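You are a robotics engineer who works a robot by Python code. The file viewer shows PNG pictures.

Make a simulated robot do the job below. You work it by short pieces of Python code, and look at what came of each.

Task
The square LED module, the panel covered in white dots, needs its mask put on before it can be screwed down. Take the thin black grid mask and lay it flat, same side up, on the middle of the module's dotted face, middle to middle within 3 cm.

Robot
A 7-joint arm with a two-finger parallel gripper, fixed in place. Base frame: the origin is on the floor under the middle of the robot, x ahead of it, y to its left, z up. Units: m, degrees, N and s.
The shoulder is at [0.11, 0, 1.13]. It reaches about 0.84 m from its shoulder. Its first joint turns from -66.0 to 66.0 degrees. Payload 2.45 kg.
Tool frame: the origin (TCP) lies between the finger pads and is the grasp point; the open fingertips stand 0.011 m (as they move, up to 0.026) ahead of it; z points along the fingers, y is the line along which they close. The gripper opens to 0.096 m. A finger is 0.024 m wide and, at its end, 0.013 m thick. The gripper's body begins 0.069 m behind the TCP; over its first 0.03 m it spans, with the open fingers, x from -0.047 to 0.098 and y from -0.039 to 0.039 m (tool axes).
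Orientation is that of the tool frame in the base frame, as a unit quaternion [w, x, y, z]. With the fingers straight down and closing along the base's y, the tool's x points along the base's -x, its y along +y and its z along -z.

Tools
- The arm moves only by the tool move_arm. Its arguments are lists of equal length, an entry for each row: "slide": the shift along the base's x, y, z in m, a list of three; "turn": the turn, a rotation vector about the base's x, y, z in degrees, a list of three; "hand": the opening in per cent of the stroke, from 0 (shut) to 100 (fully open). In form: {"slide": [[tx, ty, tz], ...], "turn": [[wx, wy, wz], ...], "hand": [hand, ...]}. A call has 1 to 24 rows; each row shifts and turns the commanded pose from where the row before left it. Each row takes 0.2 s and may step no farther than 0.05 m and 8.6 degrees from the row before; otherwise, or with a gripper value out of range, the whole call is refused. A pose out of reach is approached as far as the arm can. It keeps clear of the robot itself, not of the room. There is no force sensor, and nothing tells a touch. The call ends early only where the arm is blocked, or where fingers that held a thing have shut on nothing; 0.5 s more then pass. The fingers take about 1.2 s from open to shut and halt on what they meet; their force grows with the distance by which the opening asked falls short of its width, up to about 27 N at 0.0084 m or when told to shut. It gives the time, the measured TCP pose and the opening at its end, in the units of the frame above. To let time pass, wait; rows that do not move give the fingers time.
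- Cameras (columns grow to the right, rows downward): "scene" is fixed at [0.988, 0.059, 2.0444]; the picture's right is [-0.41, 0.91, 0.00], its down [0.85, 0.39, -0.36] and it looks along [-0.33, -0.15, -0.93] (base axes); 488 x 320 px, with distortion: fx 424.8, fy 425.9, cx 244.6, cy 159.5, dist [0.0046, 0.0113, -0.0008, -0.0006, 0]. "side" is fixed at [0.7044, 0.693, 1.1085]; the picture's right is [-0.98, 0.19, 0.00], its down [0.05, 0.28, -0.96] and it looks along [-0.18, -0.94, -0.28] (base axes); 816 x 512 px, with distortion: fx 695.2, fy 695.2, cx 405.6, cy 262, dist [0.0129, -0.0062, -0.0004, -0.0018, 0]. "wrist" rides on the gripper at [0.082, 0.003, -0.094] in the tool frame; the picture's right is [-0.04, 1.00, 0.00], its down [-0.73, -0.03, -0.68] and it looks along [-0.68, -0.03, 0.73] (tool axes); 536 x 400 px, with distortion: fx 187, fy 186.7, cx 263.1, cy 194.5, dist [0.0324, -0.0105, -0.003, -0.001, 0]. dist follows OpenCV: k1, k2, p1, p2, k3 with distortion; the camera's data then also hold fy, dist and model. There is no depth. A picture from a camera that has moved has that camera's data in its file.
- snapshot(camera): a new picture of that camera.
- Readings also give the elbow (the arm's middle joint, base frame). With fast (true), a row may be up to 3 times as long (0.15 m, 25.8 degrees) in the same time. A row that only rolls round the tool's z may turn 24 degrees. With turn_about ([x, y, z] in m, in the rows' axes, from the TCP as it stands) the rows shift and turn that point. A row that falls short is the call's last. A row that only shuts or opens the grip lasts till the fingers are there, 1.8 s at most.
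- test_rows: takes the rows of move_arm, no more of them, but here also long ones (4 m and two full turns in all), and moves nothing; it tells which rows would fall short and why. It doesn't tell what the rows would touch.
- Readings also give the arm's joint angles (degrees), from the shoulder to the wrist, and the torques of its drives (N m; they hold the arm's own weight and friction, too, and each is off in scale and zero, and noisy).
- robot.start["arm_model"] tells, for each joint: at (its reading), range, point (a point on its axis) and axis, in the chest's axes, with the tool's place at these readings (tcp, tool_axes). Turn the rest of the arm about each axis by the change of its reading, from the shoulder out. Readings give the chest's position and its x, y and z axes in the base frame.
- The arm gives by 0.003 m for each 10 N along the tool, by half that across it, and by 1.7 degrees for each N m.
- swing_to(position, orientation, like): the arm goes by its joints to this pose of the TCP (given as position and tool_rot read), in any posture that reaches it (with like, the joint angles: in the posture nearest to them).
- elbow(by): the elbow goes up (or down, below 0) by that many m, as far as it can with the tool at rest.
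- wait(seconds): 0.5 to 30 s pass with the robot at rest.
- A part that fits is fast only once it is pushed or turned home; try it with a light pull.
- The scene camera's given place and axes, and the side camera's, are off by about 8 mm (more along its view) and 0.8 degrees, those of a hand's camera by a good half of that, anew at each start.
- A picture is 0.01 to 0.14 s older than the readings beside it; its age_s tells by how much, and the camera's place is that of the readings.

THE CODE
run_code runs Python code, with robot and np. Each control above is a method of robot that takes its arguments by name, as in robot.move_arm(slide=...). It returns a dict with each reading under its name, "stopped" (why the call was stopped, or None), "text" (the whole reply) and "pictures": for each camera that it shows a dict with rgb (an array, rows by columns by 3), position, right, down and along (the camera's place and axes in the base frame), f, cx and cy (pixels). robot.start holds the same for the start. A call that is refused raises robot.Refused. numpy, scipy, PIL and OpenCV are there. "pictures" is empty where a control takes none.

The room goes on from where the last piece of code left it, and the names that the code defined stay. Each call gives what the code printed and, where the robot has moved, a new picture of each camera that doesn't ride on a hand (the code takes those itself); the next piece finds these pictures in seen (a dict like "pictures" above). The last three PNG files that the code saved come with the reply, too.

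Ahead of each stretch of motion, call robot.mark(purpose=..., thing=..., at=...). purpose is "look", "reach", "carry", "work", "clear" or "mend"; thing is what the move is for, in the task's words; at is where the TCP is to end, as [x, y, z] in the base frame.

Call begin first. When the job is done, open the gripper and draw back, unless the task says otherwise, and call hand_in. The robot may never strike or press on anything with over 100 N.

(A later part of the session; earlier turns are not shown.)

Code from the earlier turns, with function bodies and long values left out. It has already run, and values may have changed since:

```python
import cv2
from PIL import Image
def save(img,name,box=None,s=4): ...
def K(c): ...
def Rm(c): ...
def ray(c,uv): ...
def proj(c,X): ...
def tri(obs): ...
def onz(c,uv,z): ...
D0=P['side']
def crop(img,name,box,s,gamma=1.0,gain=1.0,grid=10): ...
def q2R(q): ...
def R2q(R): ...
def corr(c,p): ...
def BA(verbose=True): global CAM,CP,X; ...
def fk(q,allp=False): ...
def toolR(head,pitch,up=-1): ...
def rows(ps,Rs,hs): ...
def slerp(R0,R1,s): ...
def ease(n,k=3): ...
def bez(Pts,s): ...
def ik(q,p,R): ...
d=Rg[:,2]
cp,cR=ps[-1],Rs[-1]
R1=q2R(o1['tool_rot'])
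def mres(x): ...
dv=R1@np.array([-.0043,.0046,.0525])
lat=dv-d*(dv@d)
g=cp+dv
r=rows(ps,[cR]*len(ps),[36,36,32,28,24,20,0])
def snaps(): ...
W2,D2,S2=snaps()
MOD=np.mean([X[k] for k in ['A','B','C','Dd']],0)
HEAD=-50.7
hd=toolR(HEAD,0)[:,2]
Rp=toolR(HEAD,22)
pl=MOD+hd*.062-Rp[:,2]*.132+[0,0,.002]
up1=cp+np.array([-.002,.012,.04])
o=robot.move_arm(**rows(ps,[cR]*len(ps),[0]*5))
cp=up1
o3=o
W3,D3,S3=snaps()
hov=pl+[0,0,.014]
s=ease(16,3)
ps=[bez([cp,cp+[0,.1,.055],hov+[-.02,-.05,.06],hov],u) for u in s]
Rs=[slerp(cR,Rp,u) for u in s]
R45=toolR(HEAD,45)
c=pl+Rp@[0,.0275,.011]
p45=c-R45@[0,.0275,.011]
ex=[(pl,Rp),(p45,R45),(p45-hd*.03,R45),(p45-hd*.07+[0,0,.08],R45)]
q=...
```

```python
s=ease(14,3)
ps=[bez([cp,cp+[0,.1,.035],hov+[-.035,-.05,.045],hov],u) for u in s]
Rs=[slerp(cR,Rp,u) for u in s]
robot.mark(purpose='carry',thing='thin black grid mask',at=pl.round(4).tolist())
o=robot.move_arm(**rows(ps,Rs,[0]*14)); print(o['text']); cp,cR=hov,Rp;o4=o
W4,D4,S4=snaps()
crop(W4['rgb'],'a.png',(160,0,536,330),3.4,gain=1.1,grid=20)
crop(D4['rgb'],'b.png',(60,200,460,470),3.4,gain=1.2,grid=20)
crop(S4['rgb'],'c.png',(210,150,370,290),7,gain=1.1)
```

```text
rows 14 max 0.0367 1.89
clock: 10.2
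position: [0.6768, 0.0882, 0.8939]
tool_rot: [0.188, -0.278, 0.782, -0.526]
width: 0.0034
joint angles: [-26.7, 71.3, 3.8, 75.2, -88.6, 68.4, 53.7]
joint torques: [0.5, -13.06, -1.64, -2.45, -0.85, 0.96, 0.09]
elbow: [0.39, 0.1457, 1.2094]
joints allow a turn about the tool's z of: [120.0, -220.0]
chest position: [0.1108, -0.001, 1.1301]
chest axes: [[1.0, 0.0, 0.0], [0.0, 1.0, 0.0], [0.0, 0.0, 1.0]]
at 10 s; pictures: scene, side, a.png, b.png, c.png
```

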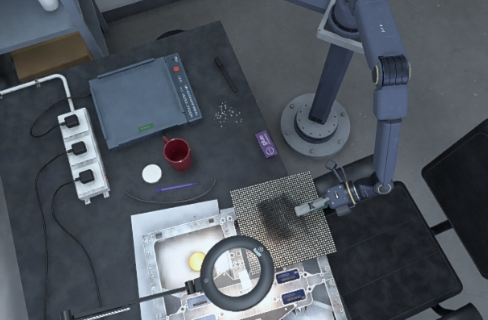

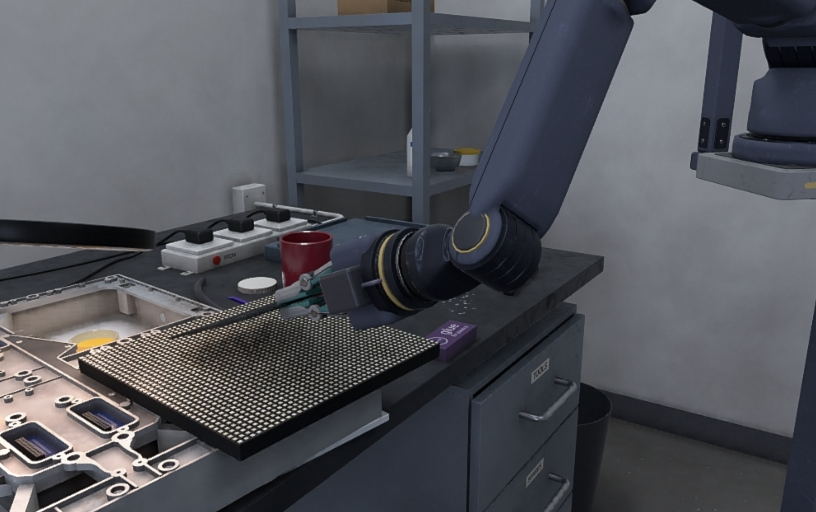

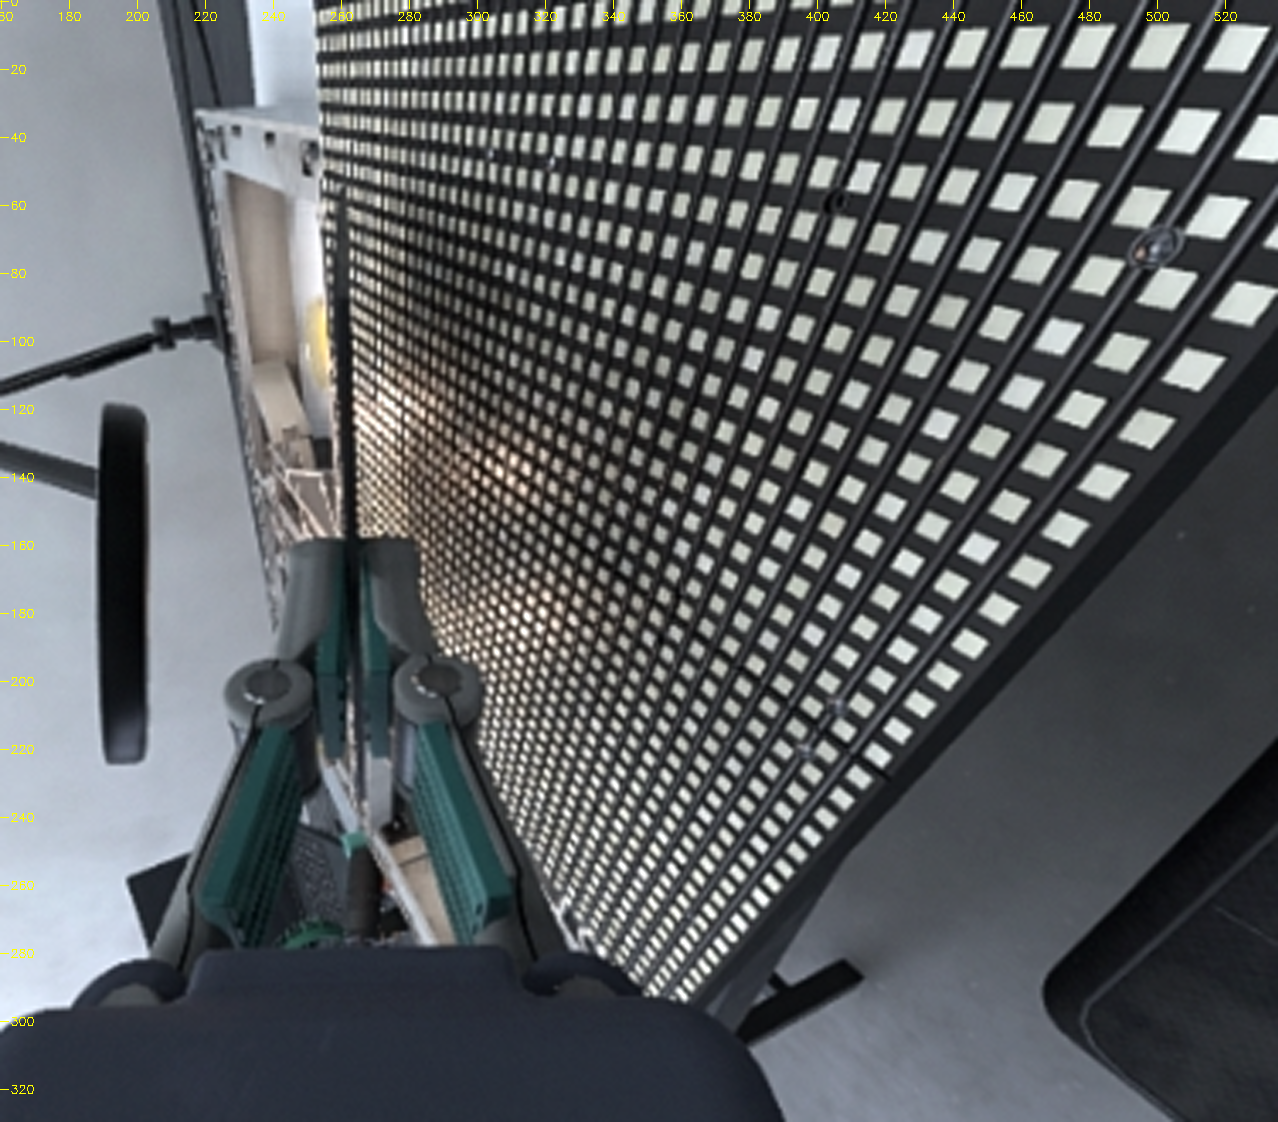

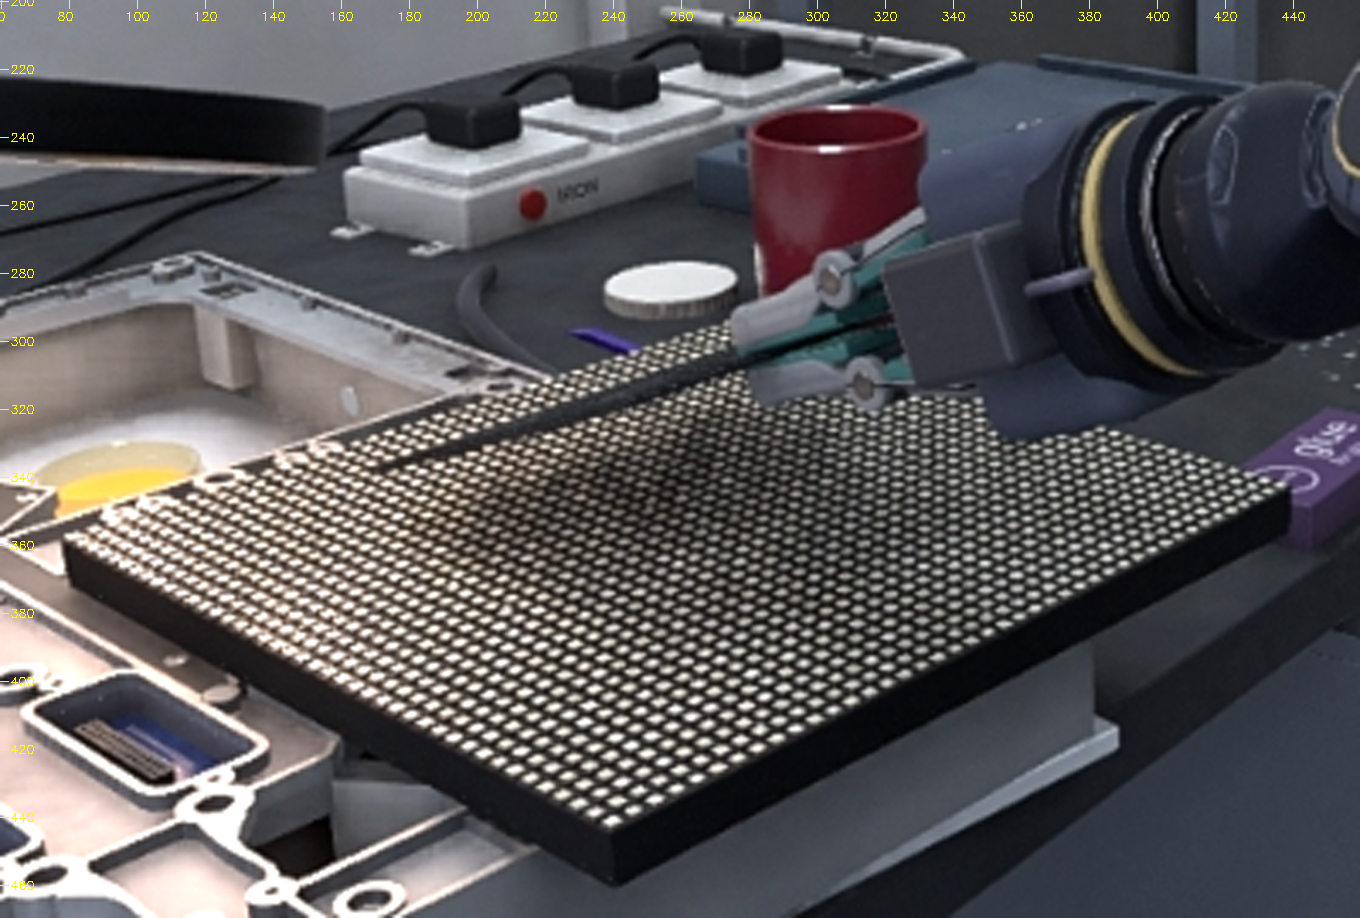

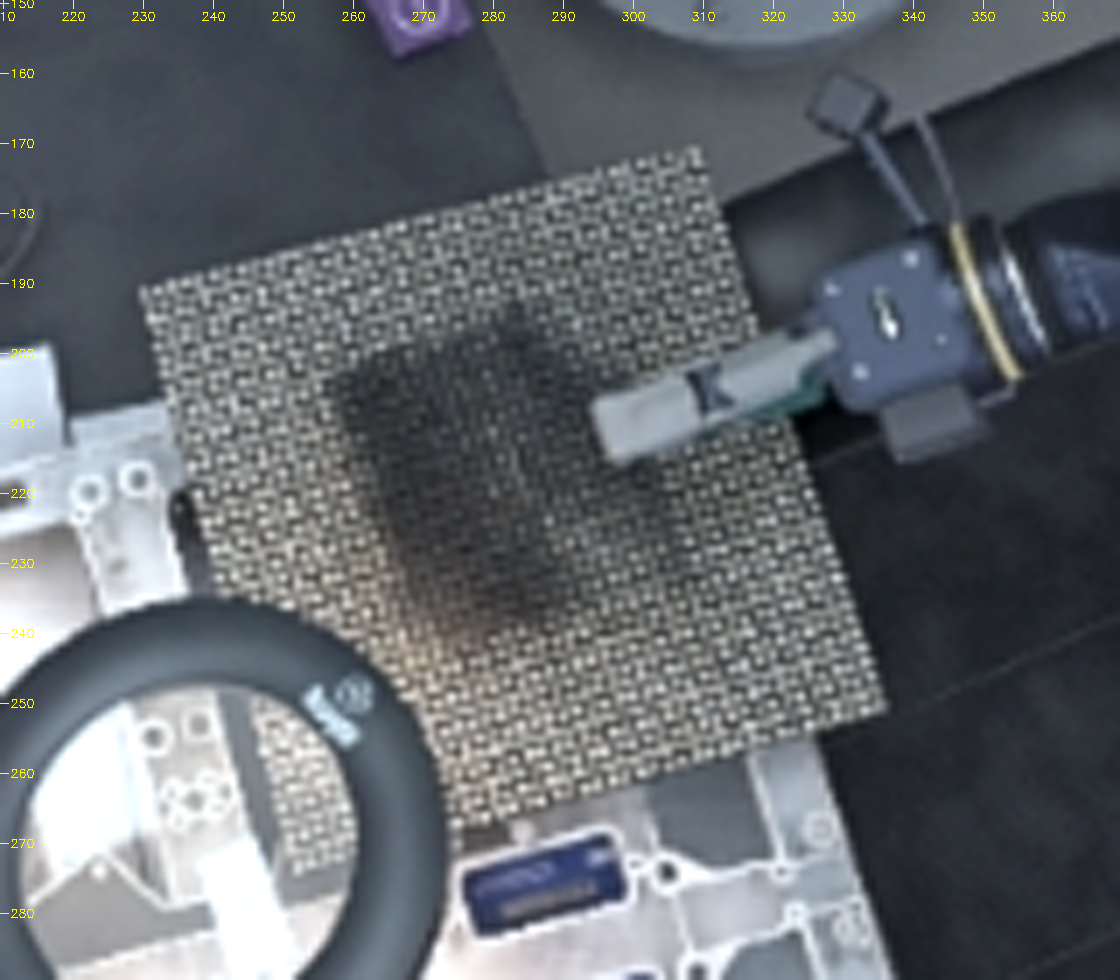

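```python
cw=corr(W4,CP[2]); T4=np.array(o4['position']);R4=q2R(o4['tool_rot'])
def overlay(c,img,name,box,s,polys,gain=1.1):
    im=crop(img,name,box,s,gain=gain,grid=20)
    for pts,col in polys:
        for a,b in zip(pts,pts[1:]+pts[:1]):
            Ls=[a+(b-a)*t for t in np.linspace(0,1,40)]
            Ls=[p for p in Ls if (p-c['position'])@c['along']>.45*np.linalg.norm(p-c['position'])]
            if not Ls: continue
            for u in proj(c,Ls): cv2.circle(im,(int((u[0]-box[0]+.5)*s),int((u[1]-box[1]+.5)*s)),2,col,-1)
    Image.fromarray(im).save(name)
modp=[X[k] for k in ['A','B','C','Dd']]
mk=[T4+R4@np.array(v) for v in [(-.062,0,.0085),(.062,0,.0085),(.062,0,.132),(-.062,0,.132)]]
print(np.round(mk,4))
overlay(cw,W4['rgb'],'a.png',(200,0,536,330),3.6,[(modp,(255,0,0)),(mk,(0,255,0))],1.5)
overlay(CAM['D'],D4['rgb'],'b.png',(60,240,460,470),3.4,[(modp,(255,0,0)),(mk,(0,255,0))])
lt=np.cross([0,0,1],hd)
for z in (.824,.827,.83):
    L=[onz(cw,u,z)-MOD for u in [(527,88.5),(511,108),(497,125.5),(484,141),(473,155),(463,168),(453.5,179),(445,189),(253,20),(254.5,60)]]
    print(z,[(round(p@hd,4),round(p@lt,4)) for p in L])
```

```text
[[ 0.7298  0.1213  0.8908]
 [ 0.6337  0.0429  0.8906]
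 [ 0.7061 -0.0457  0.8441]
 [ 0.8022  0.0327  0.8443]]
0.824 [(np.float64(-0.1204), np.float64(-0.066)), (np.float64(-0.1202), np.float64(-0.0599)), (np.float64(-0.1202), np.float64(-0.0538)), (np.float64(-0.1201), np.float64(-0.0477)), (np.float64(-0.1202), np.float64(-0.0416)), (np.float64(-0.1204), np.float64(-0.0354)), (np.float64(-0.1203), np.float64(-0.0294)), (np.float64(-0.1202), np.float64(-0.0233)), (np.float64(0.1315), np.float64(-0.0839)), (np.float64(0.1343), np.float64(-0.0464))]
0.827 [(np.float64(-0.1213), np.float64(-0.0666)), (np.float64(-0.1211), np.float64(-0.0607)), (np.float64(-0.1211), np.float64(-0.0547)), (np.float64(-0.121), np.float64(-0.0488)), (np.float64(-0.1211), np.float64(-0.0429)), (np.float64(-0.1213), np.float64(-0.0369)), (np.float64(-0.1212), np.float64(-0.031)), (np.float64(-0.1211), np.float64(-0.0252)), (np.float64(0.1233), np.float64(-0.084)), (np.float64(0.126), np.float64(-0.0475))]
0.83 [(np.float64(-0.1222), np.float64(-0.0672)), (np.float64(-0.122), np.float64(-0.0614)), (np.float64(-0.122), np.float64(-0.0557)), (np.float64(-0.1219), np.float64(-0.0499)), (np.float64(-0.122), np.float64(-0.0442)), (np.float64(-0.1222), np.float64(-0.0383)), (np.float64(-0.1221), np.float64(-0.0326)), (np.float64(-0.122), np.float64(-0.027)), (np.float64(0.1151), np.float64(-0.084)), (np.float64(0.1177), np.float64(-0.0487))]
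at 10 s; pictures: a.png, b.png
```

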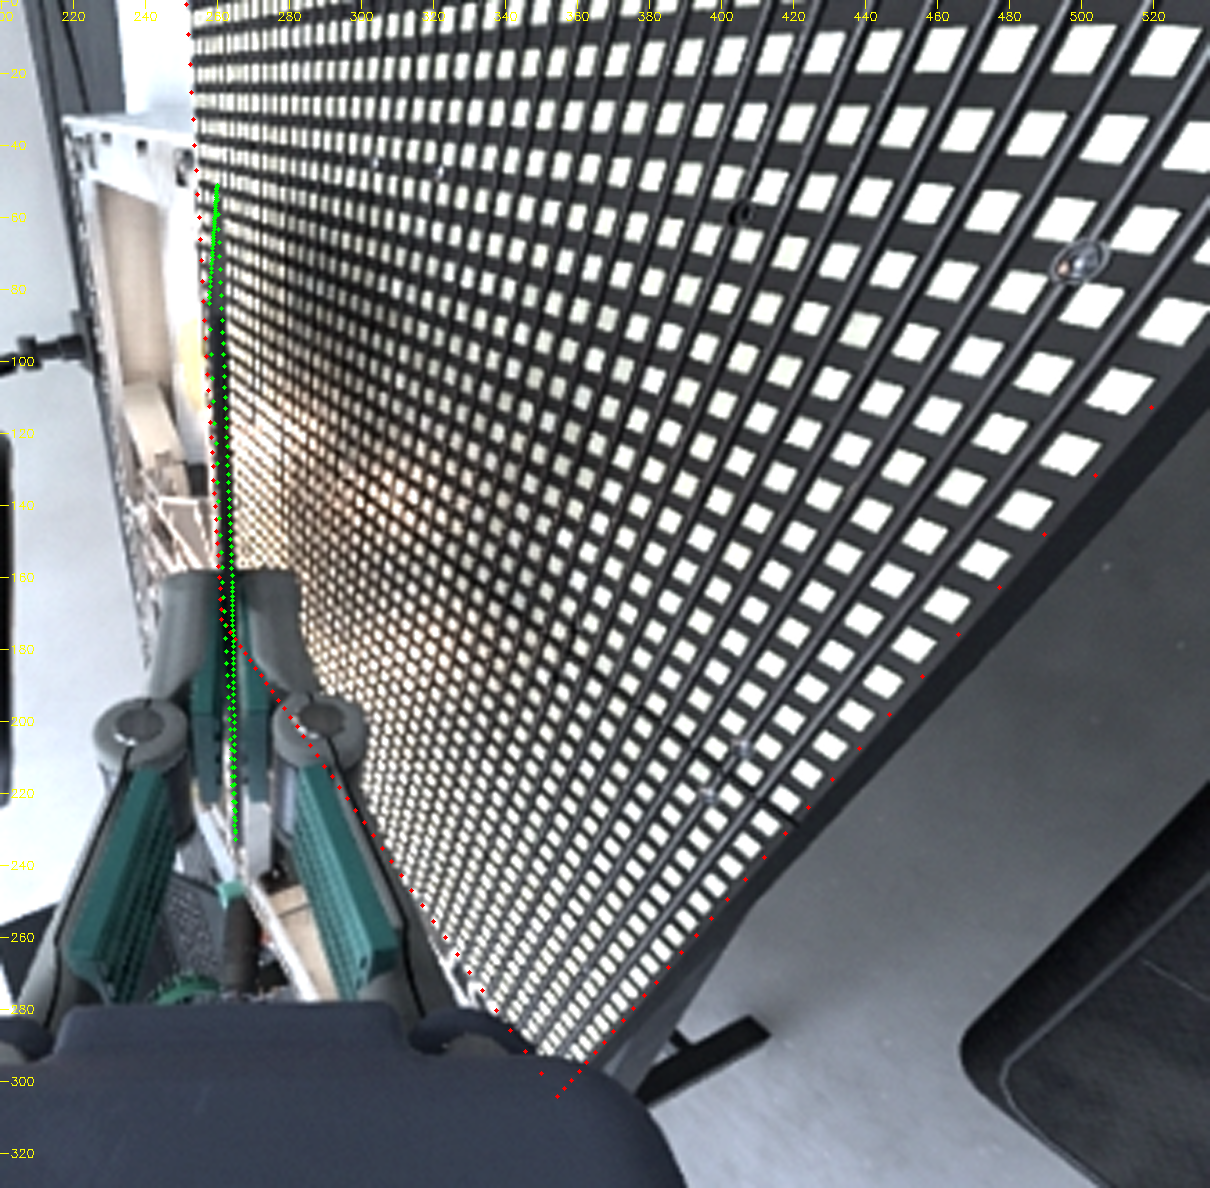

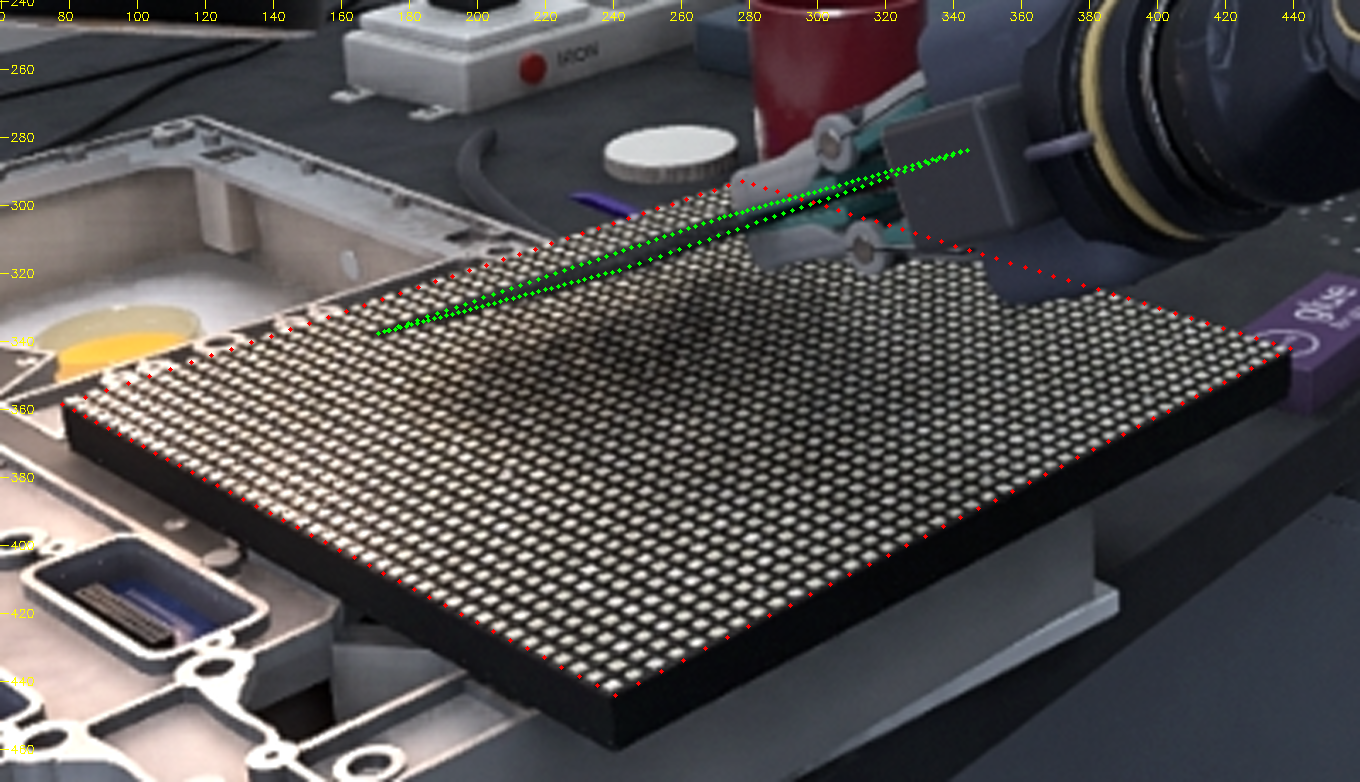

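```python
tgt=cp+np.array([0,0,-.0143])
s=ease(4,2)
ps=[cp+(tgt-cp)*u for u in s]+[tgt]
robot.mark(purpose='carry',thing='thin black grid mask',at=tgt.round(4).tolist())
o=robot.move_arm(**rows(ps,[cR]*len(ps),[0,0,0,0,54])); print(o['text']); cp=tgt;o5=o
W5,D5,S5=snaps()
crop(W5['rgb'],'a.png',(180,0,460,300),4,gain=1.3,grid=20)
crop(D5['rgb'],'b.png',(140,240,420,400),5,gain=1.3,grid=20)
```

```text
rows 5 max 0.0048 0.0
clock: 12.1
position: [0.6764, 0.0885, 0.8788]
tool_rot: [0.189, -0.278, 0.781, -0.526]
width: 0.0515
joint angles: [-27.0, 73.7, 3.5, 73.5, -88.8, 68.3, 54.5]
joint torques: [0.42, -12.74, -1.56, -2.56, -0.76, 1.02, 0.05]
elbow: [0.3905, 0.1452, 1.1931]
joints allow a turn about the tool's z of: [110.0, -220.0]
chest position: [0.1108, -0.001, 1.1301]
chest axes: [[1.0, 0.0, 0.0], [0.0, 1.0, 0.0], [0.0, 0.0, 1.0]]
at 13 s; pictures: scene, side, a.png, b.png
```

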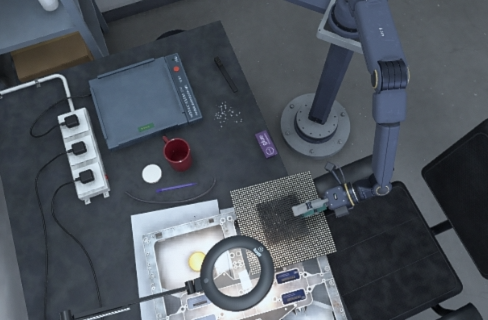

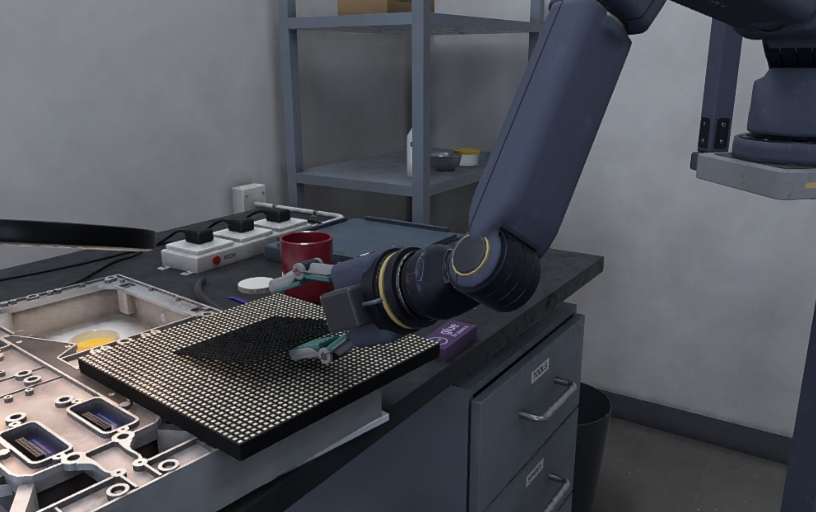

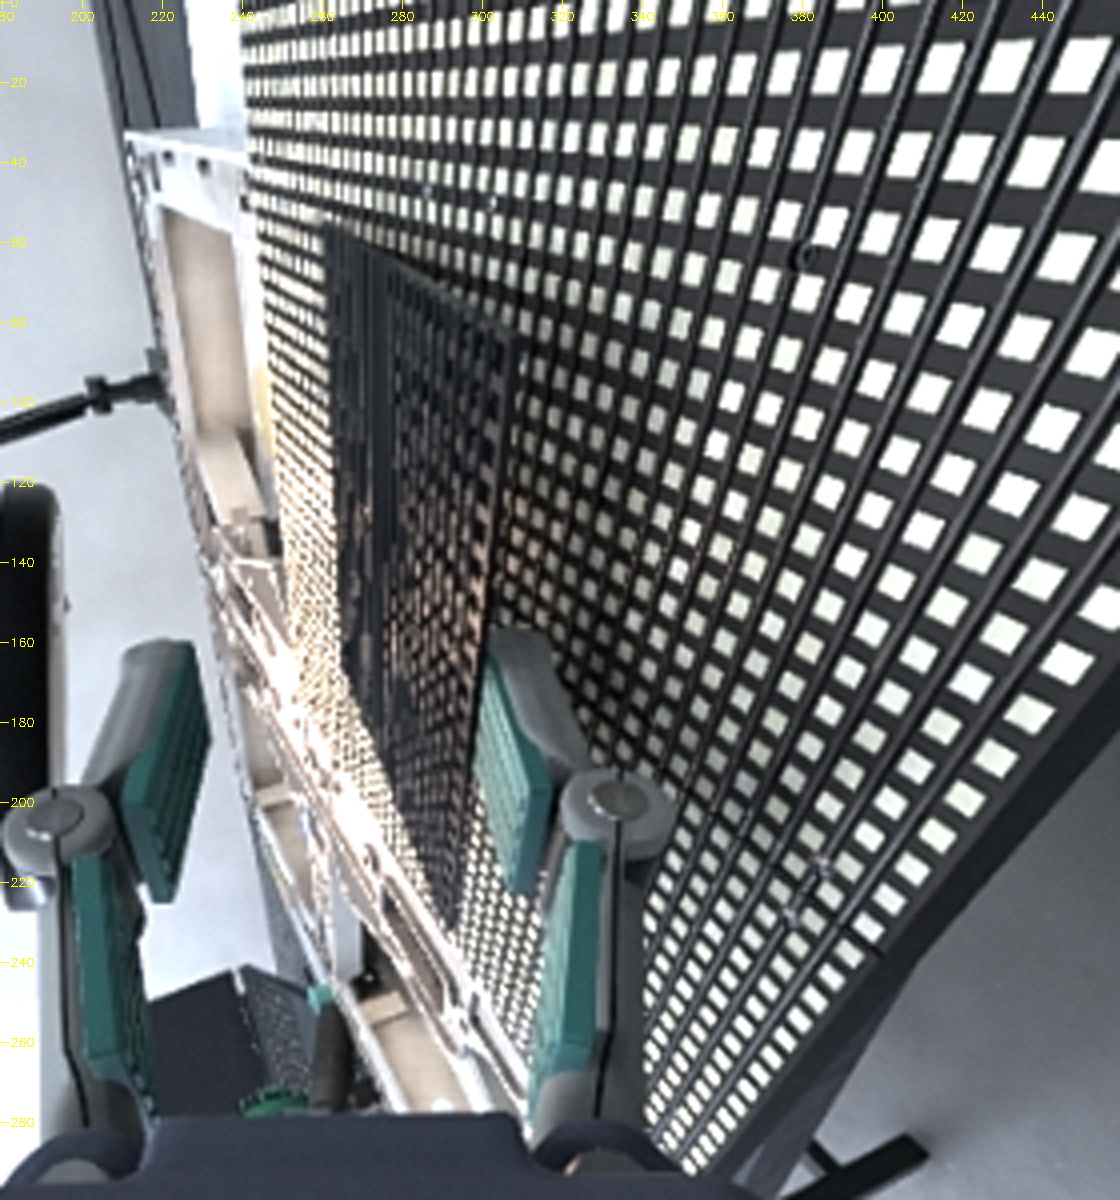

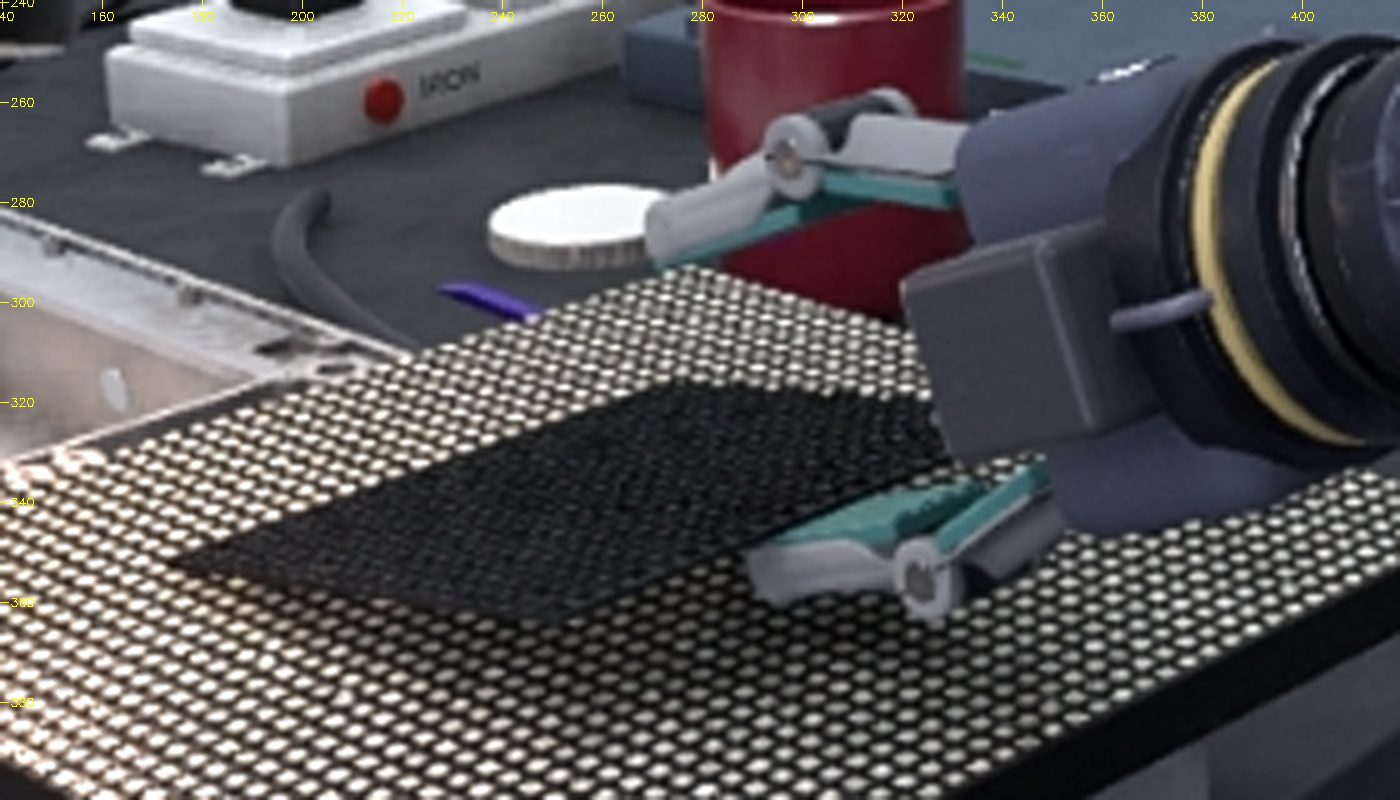

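```python
cl=np.array([0,.026,.011]); c0=cp+cR@cl
pit=[22,25,30,35,39,41,42,42,42]
back=[0,0,.001,.003,.007,.012,.018,.024,.028]
dn=[0,0,.0005,.001,.0015,.002,.002,.002,.002]
Rs=[toolR(HEAD,a) for a in pit]
ps=[c0-hd*b-[0,0,z]-R@cl for b,z,R in zip(back,dn,Rs)]
print([round((p+R@[0,.039,.024])[2],4) for p,R in zip(ps,Rs)])
r=rows(ps,Rs,[54]*8)
t=robot.test_rows(**r)['text']; print(t)
assert 'every row' in t and min((p+R@[0,.039,.024])[2] for p,R in zip(ps,Rs))>.8295
robot.mark(purpose='clear',thing='thin black grid mask',at=ps[-1].round(4).tolist())
o=robot.move_arm(**r); print(o['text']); cp,cR=ps[-1],Rs[-1];o6=o
W6,D6,S6=snaps()
crop(W6['rgb'],'a.png',(140,0,460,300),4,gain=1.3,grid=20)
crop(D6['rgb'],'b.png',(140,240,420,400),5,gain=1.3,grid=20)
```

```text
[np.float64(0.8333), np.float64(0.833), np.float64(0.832), np.float64(0.8311), np.float64(0.8305), np.float64(0.8299), np.float64(0.8299), np.float64(0.8299), np.float64(0.8299)]
rows 8 max 0.006 5.0
every row is in reach
clock: 14.5
position: [0.6642, 0.1026, 0.8745]
tool_rot: [0.139, -0.308, 0.859, -0.385]
width: 0.0515
joint angles: [-19.2, 65.9, 12.2, 77.7, -79.6, 58.0, 43.1]
joint torques: [0.37, -12.01, -0.07, -3.17, -0.57, 0.8, 0.02]
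elbow: [0.3977, 0.1045, 1.2362]
joints allow a turn about the tool's z of: [130.0, -210.0]
chest position: [0.1108, -0.001, 1.1301]
chest axes: [[1.0, 0.0, 0.0], [0.0, 1.0, 0.0], [0.0, 0.0, 1.0]]
at 14 s; pictures: scene, side, a.png, b.png
```

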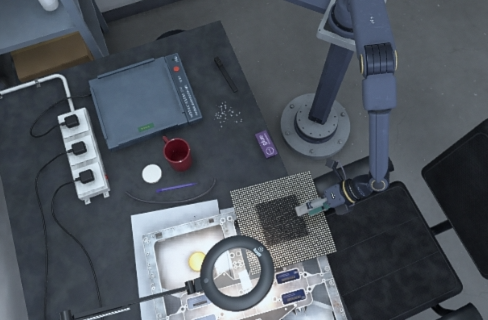

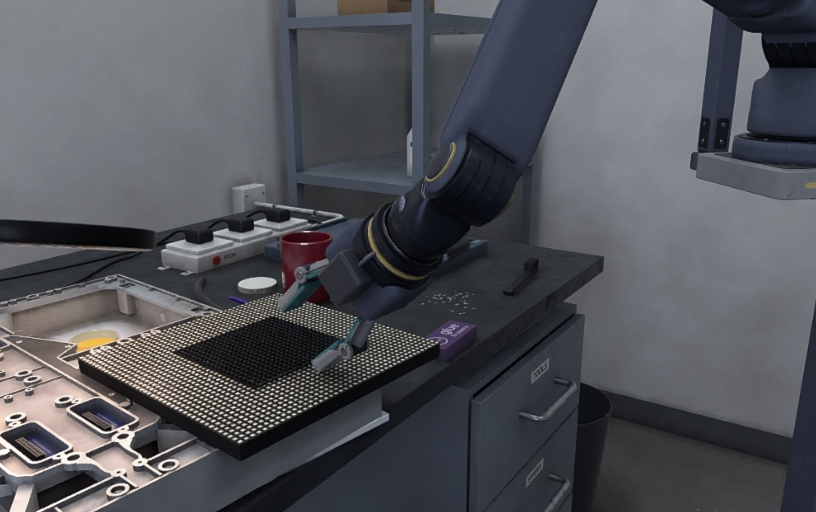

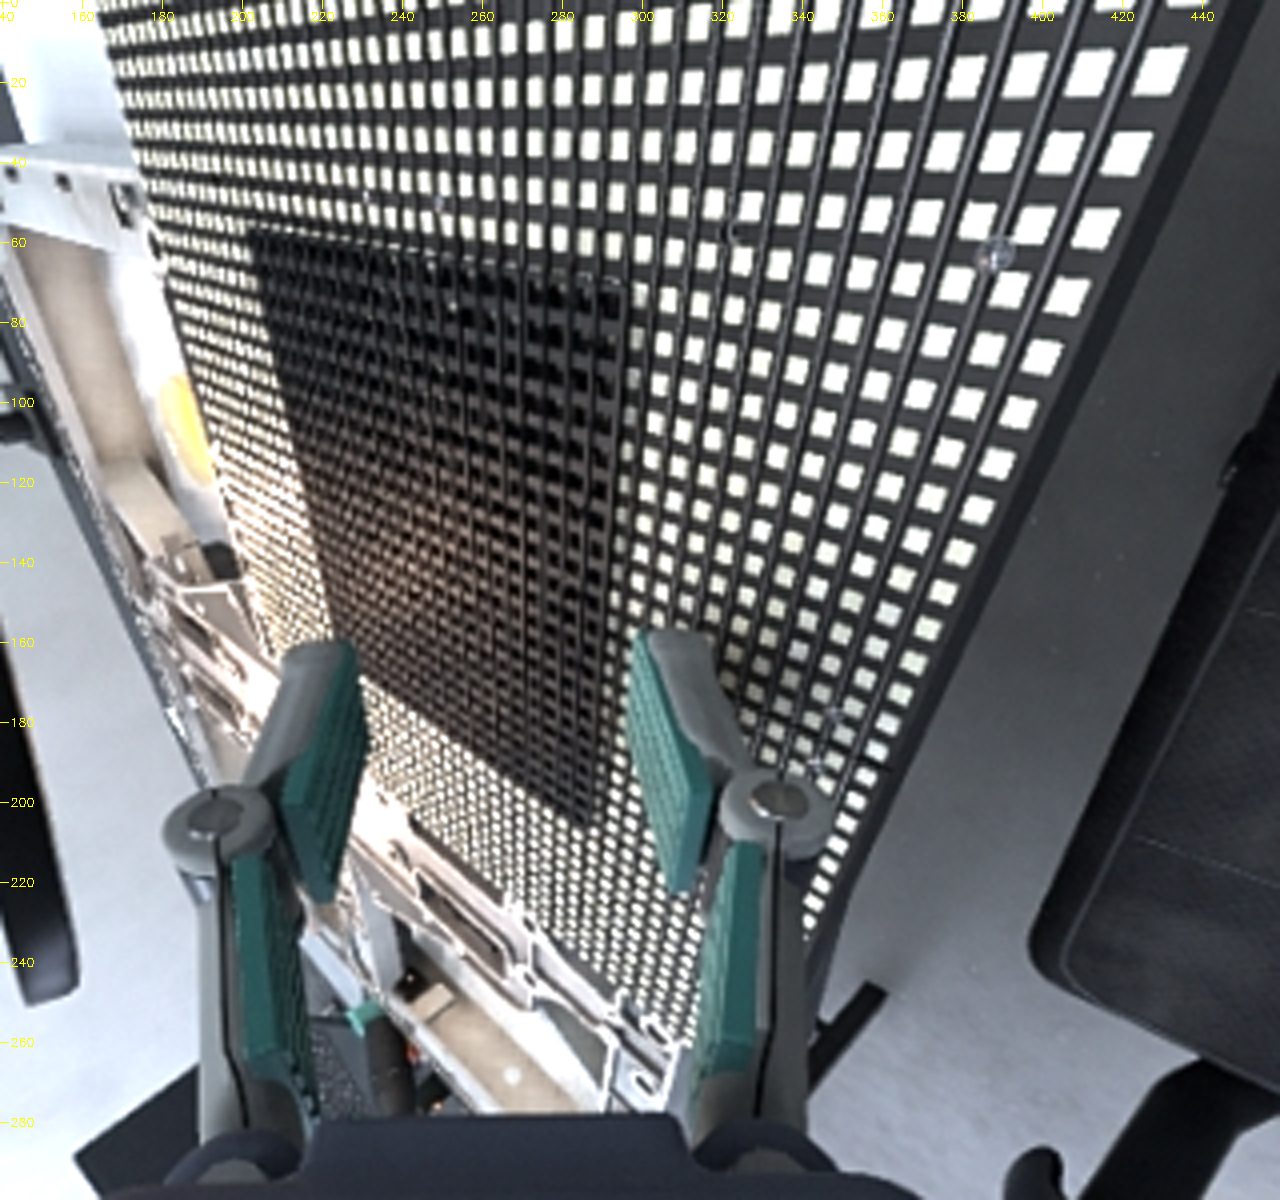

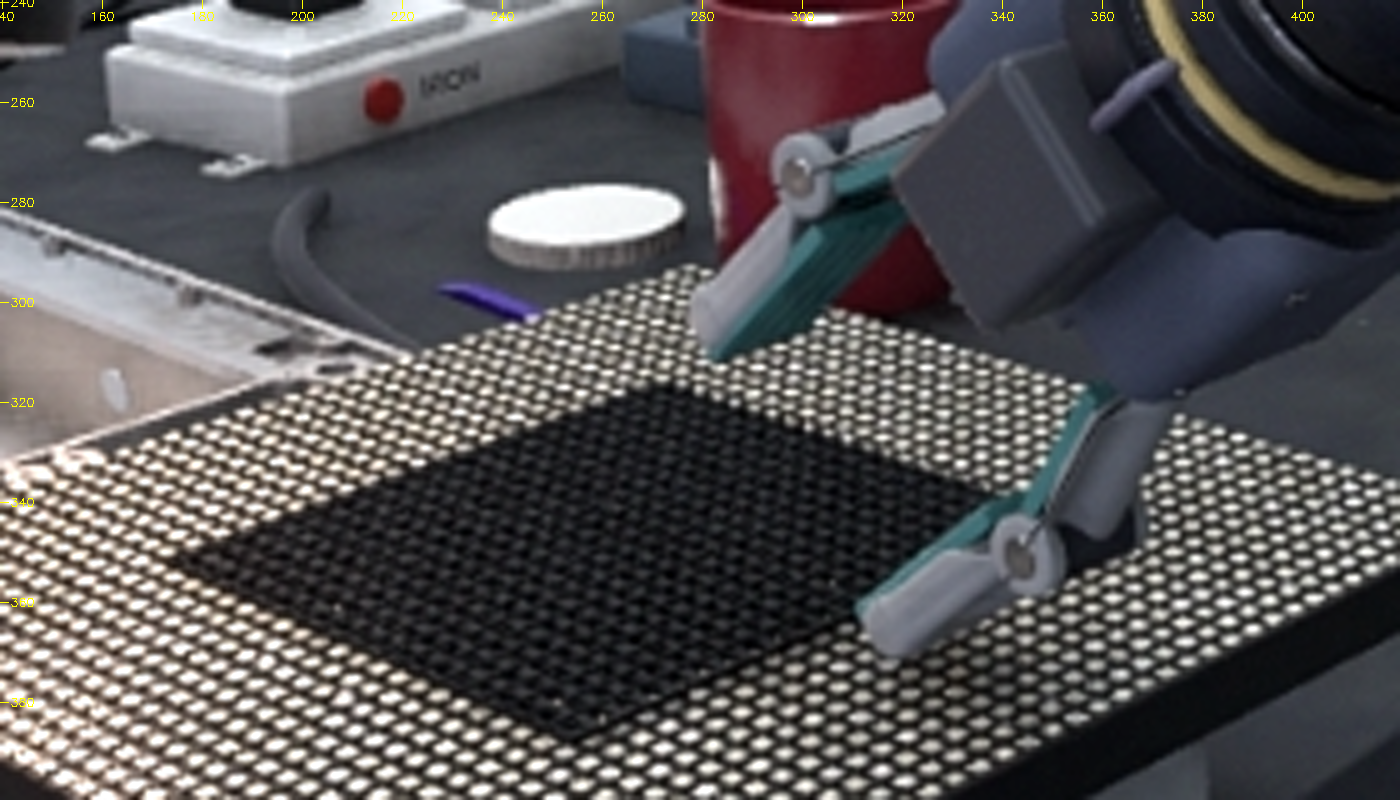

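```python
end=cp-hd*.06+np.array([-.03,-.01,.12])
s=ease(8,3)
ps=[bez([cp,cp-hd*.025+[0,0,.05],end],u) for u in s]
r=rows(ps,[cR]*9,[54,54,56,66,78,90,100,100])
t=robot.test_rows(**r)['text']; print(t); assert 'every row' in t
robot.mark(purpose='clear',thing='thin black grid mask',at=end.round(4).tolist())
o=robot.move_arm(**r); print(o['text']); cp=end
W7,D7,S7=snaps()
ideal=[MOD+hd*a*.062+lt*b*.062+[0,0,.001] for a,b in [(1,1),(1,-1),(-1,-1),(-1,1)]]
overlay(CAM['D'],D7['rgb'],'a.png',(60,220,480,470),3.3,[(modp,(255,0,0)),(ideal,(0,255,0))])
overlay(CAM['S'],S7['rgb'],'b.png',(140,120,360,290),5.5,[(modp,(255,0,0)),(ideal,(0,255,0))])
df=cv2.GaussianBlur(D0['rgb'].mean(2),(0,0),2.5); d7=cv2.GaussianBlur(D7['rgb'].mean(2),(0,0),2.5)
mk_=((d7/df)<.6).astype(np.uint8); mk_[:300]=0; mk_[:,380:]=0
cn=max(cv2.findContours(mk_,cv2.RETR_EXTERNAL,cv2.CHAIN_APPROX_NONE)[0],key=len)[:,0]
Q=np.array([onz(CAM['D'],u.astype(float),MOD[2]+.001)-MOD for u in cn])
print('mask rect rel. module middle (mm):',cv2.minAreaRect((np.c_[Q@hd,Q@lt]*1000).astype(np.float32)))
```

```text
rows 8 max 0.0267 0.0
every row is in reach
clock: 16.5
position: [0.5968, 0.1395, 0.9942]
tool_rot: [0.139, -0.308, 0.86, -0.382]
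width: 0.0959
joint angles: [-21.9, 45.7, 18.1, 93.4, -72.1, 66.2, 41.7]
joint torques: [-0.09, -11.08, 0.22, -2.7, -0.64, 0.73, 0.07]
elbow: [0.3374, 0.1017, 1.3384]
joints allow a turn about the tool's z of: [160.0, -210.0]
chest position: [0.1108, -0.001, 1.1301]
chest axes: [[1.0, 0.0, 0.0], [0.0, 1.0, 0.0], [0.0, 0.0, 1.0]]
mask rect rel. module middle (mm): ((1.148040771484375, -2.9261322021484375), (129.08267211914062, 131.2825164794922), 89.60680389404297)
at 16 s; pictures: scene, side, a.png, b.png
```

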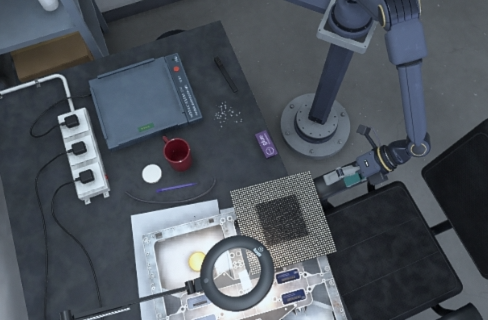

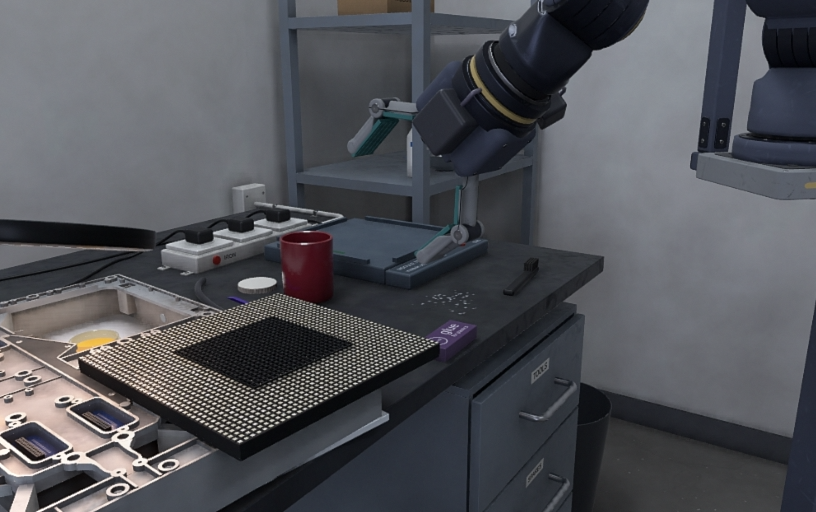

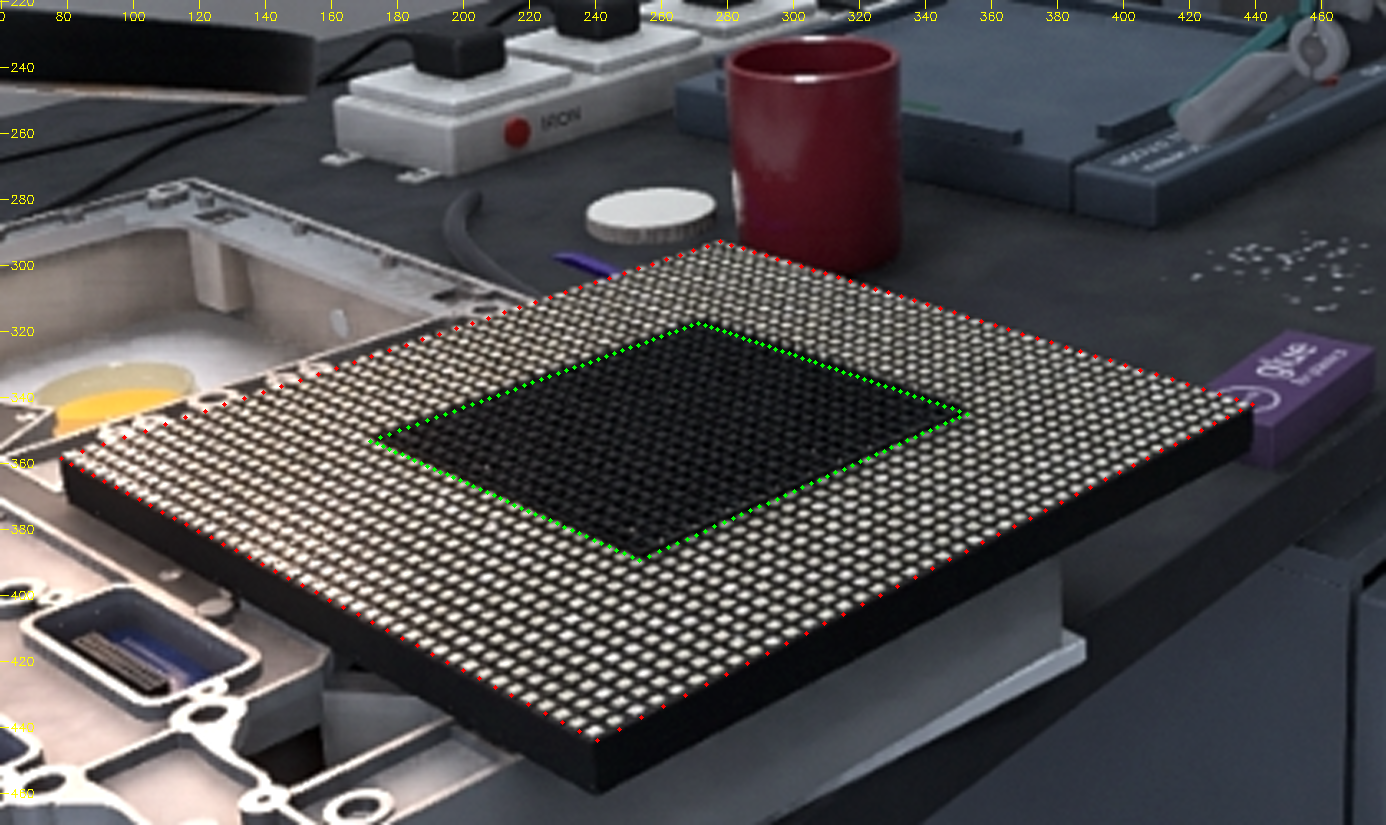

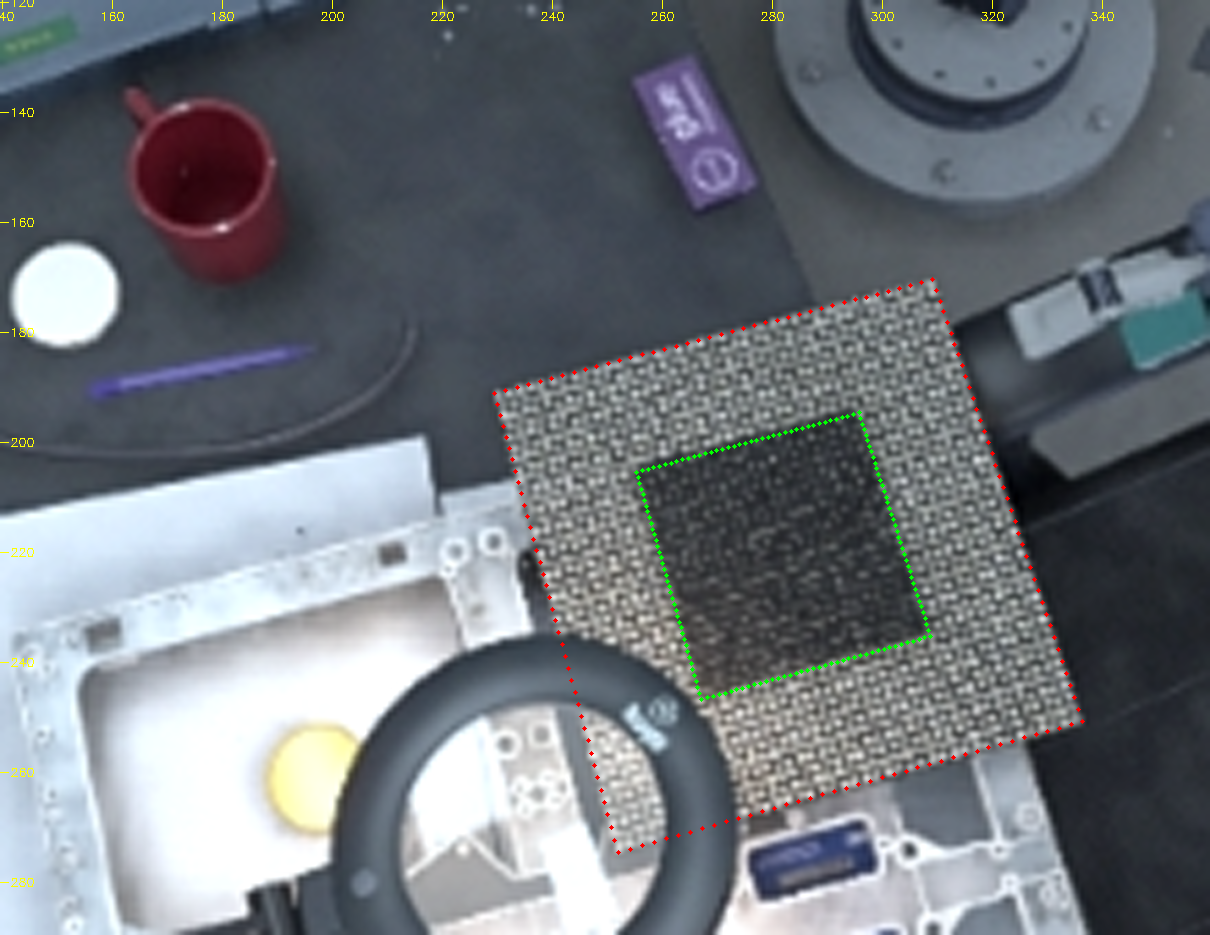

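Request:
hand_in()

```text
Handed in.
```

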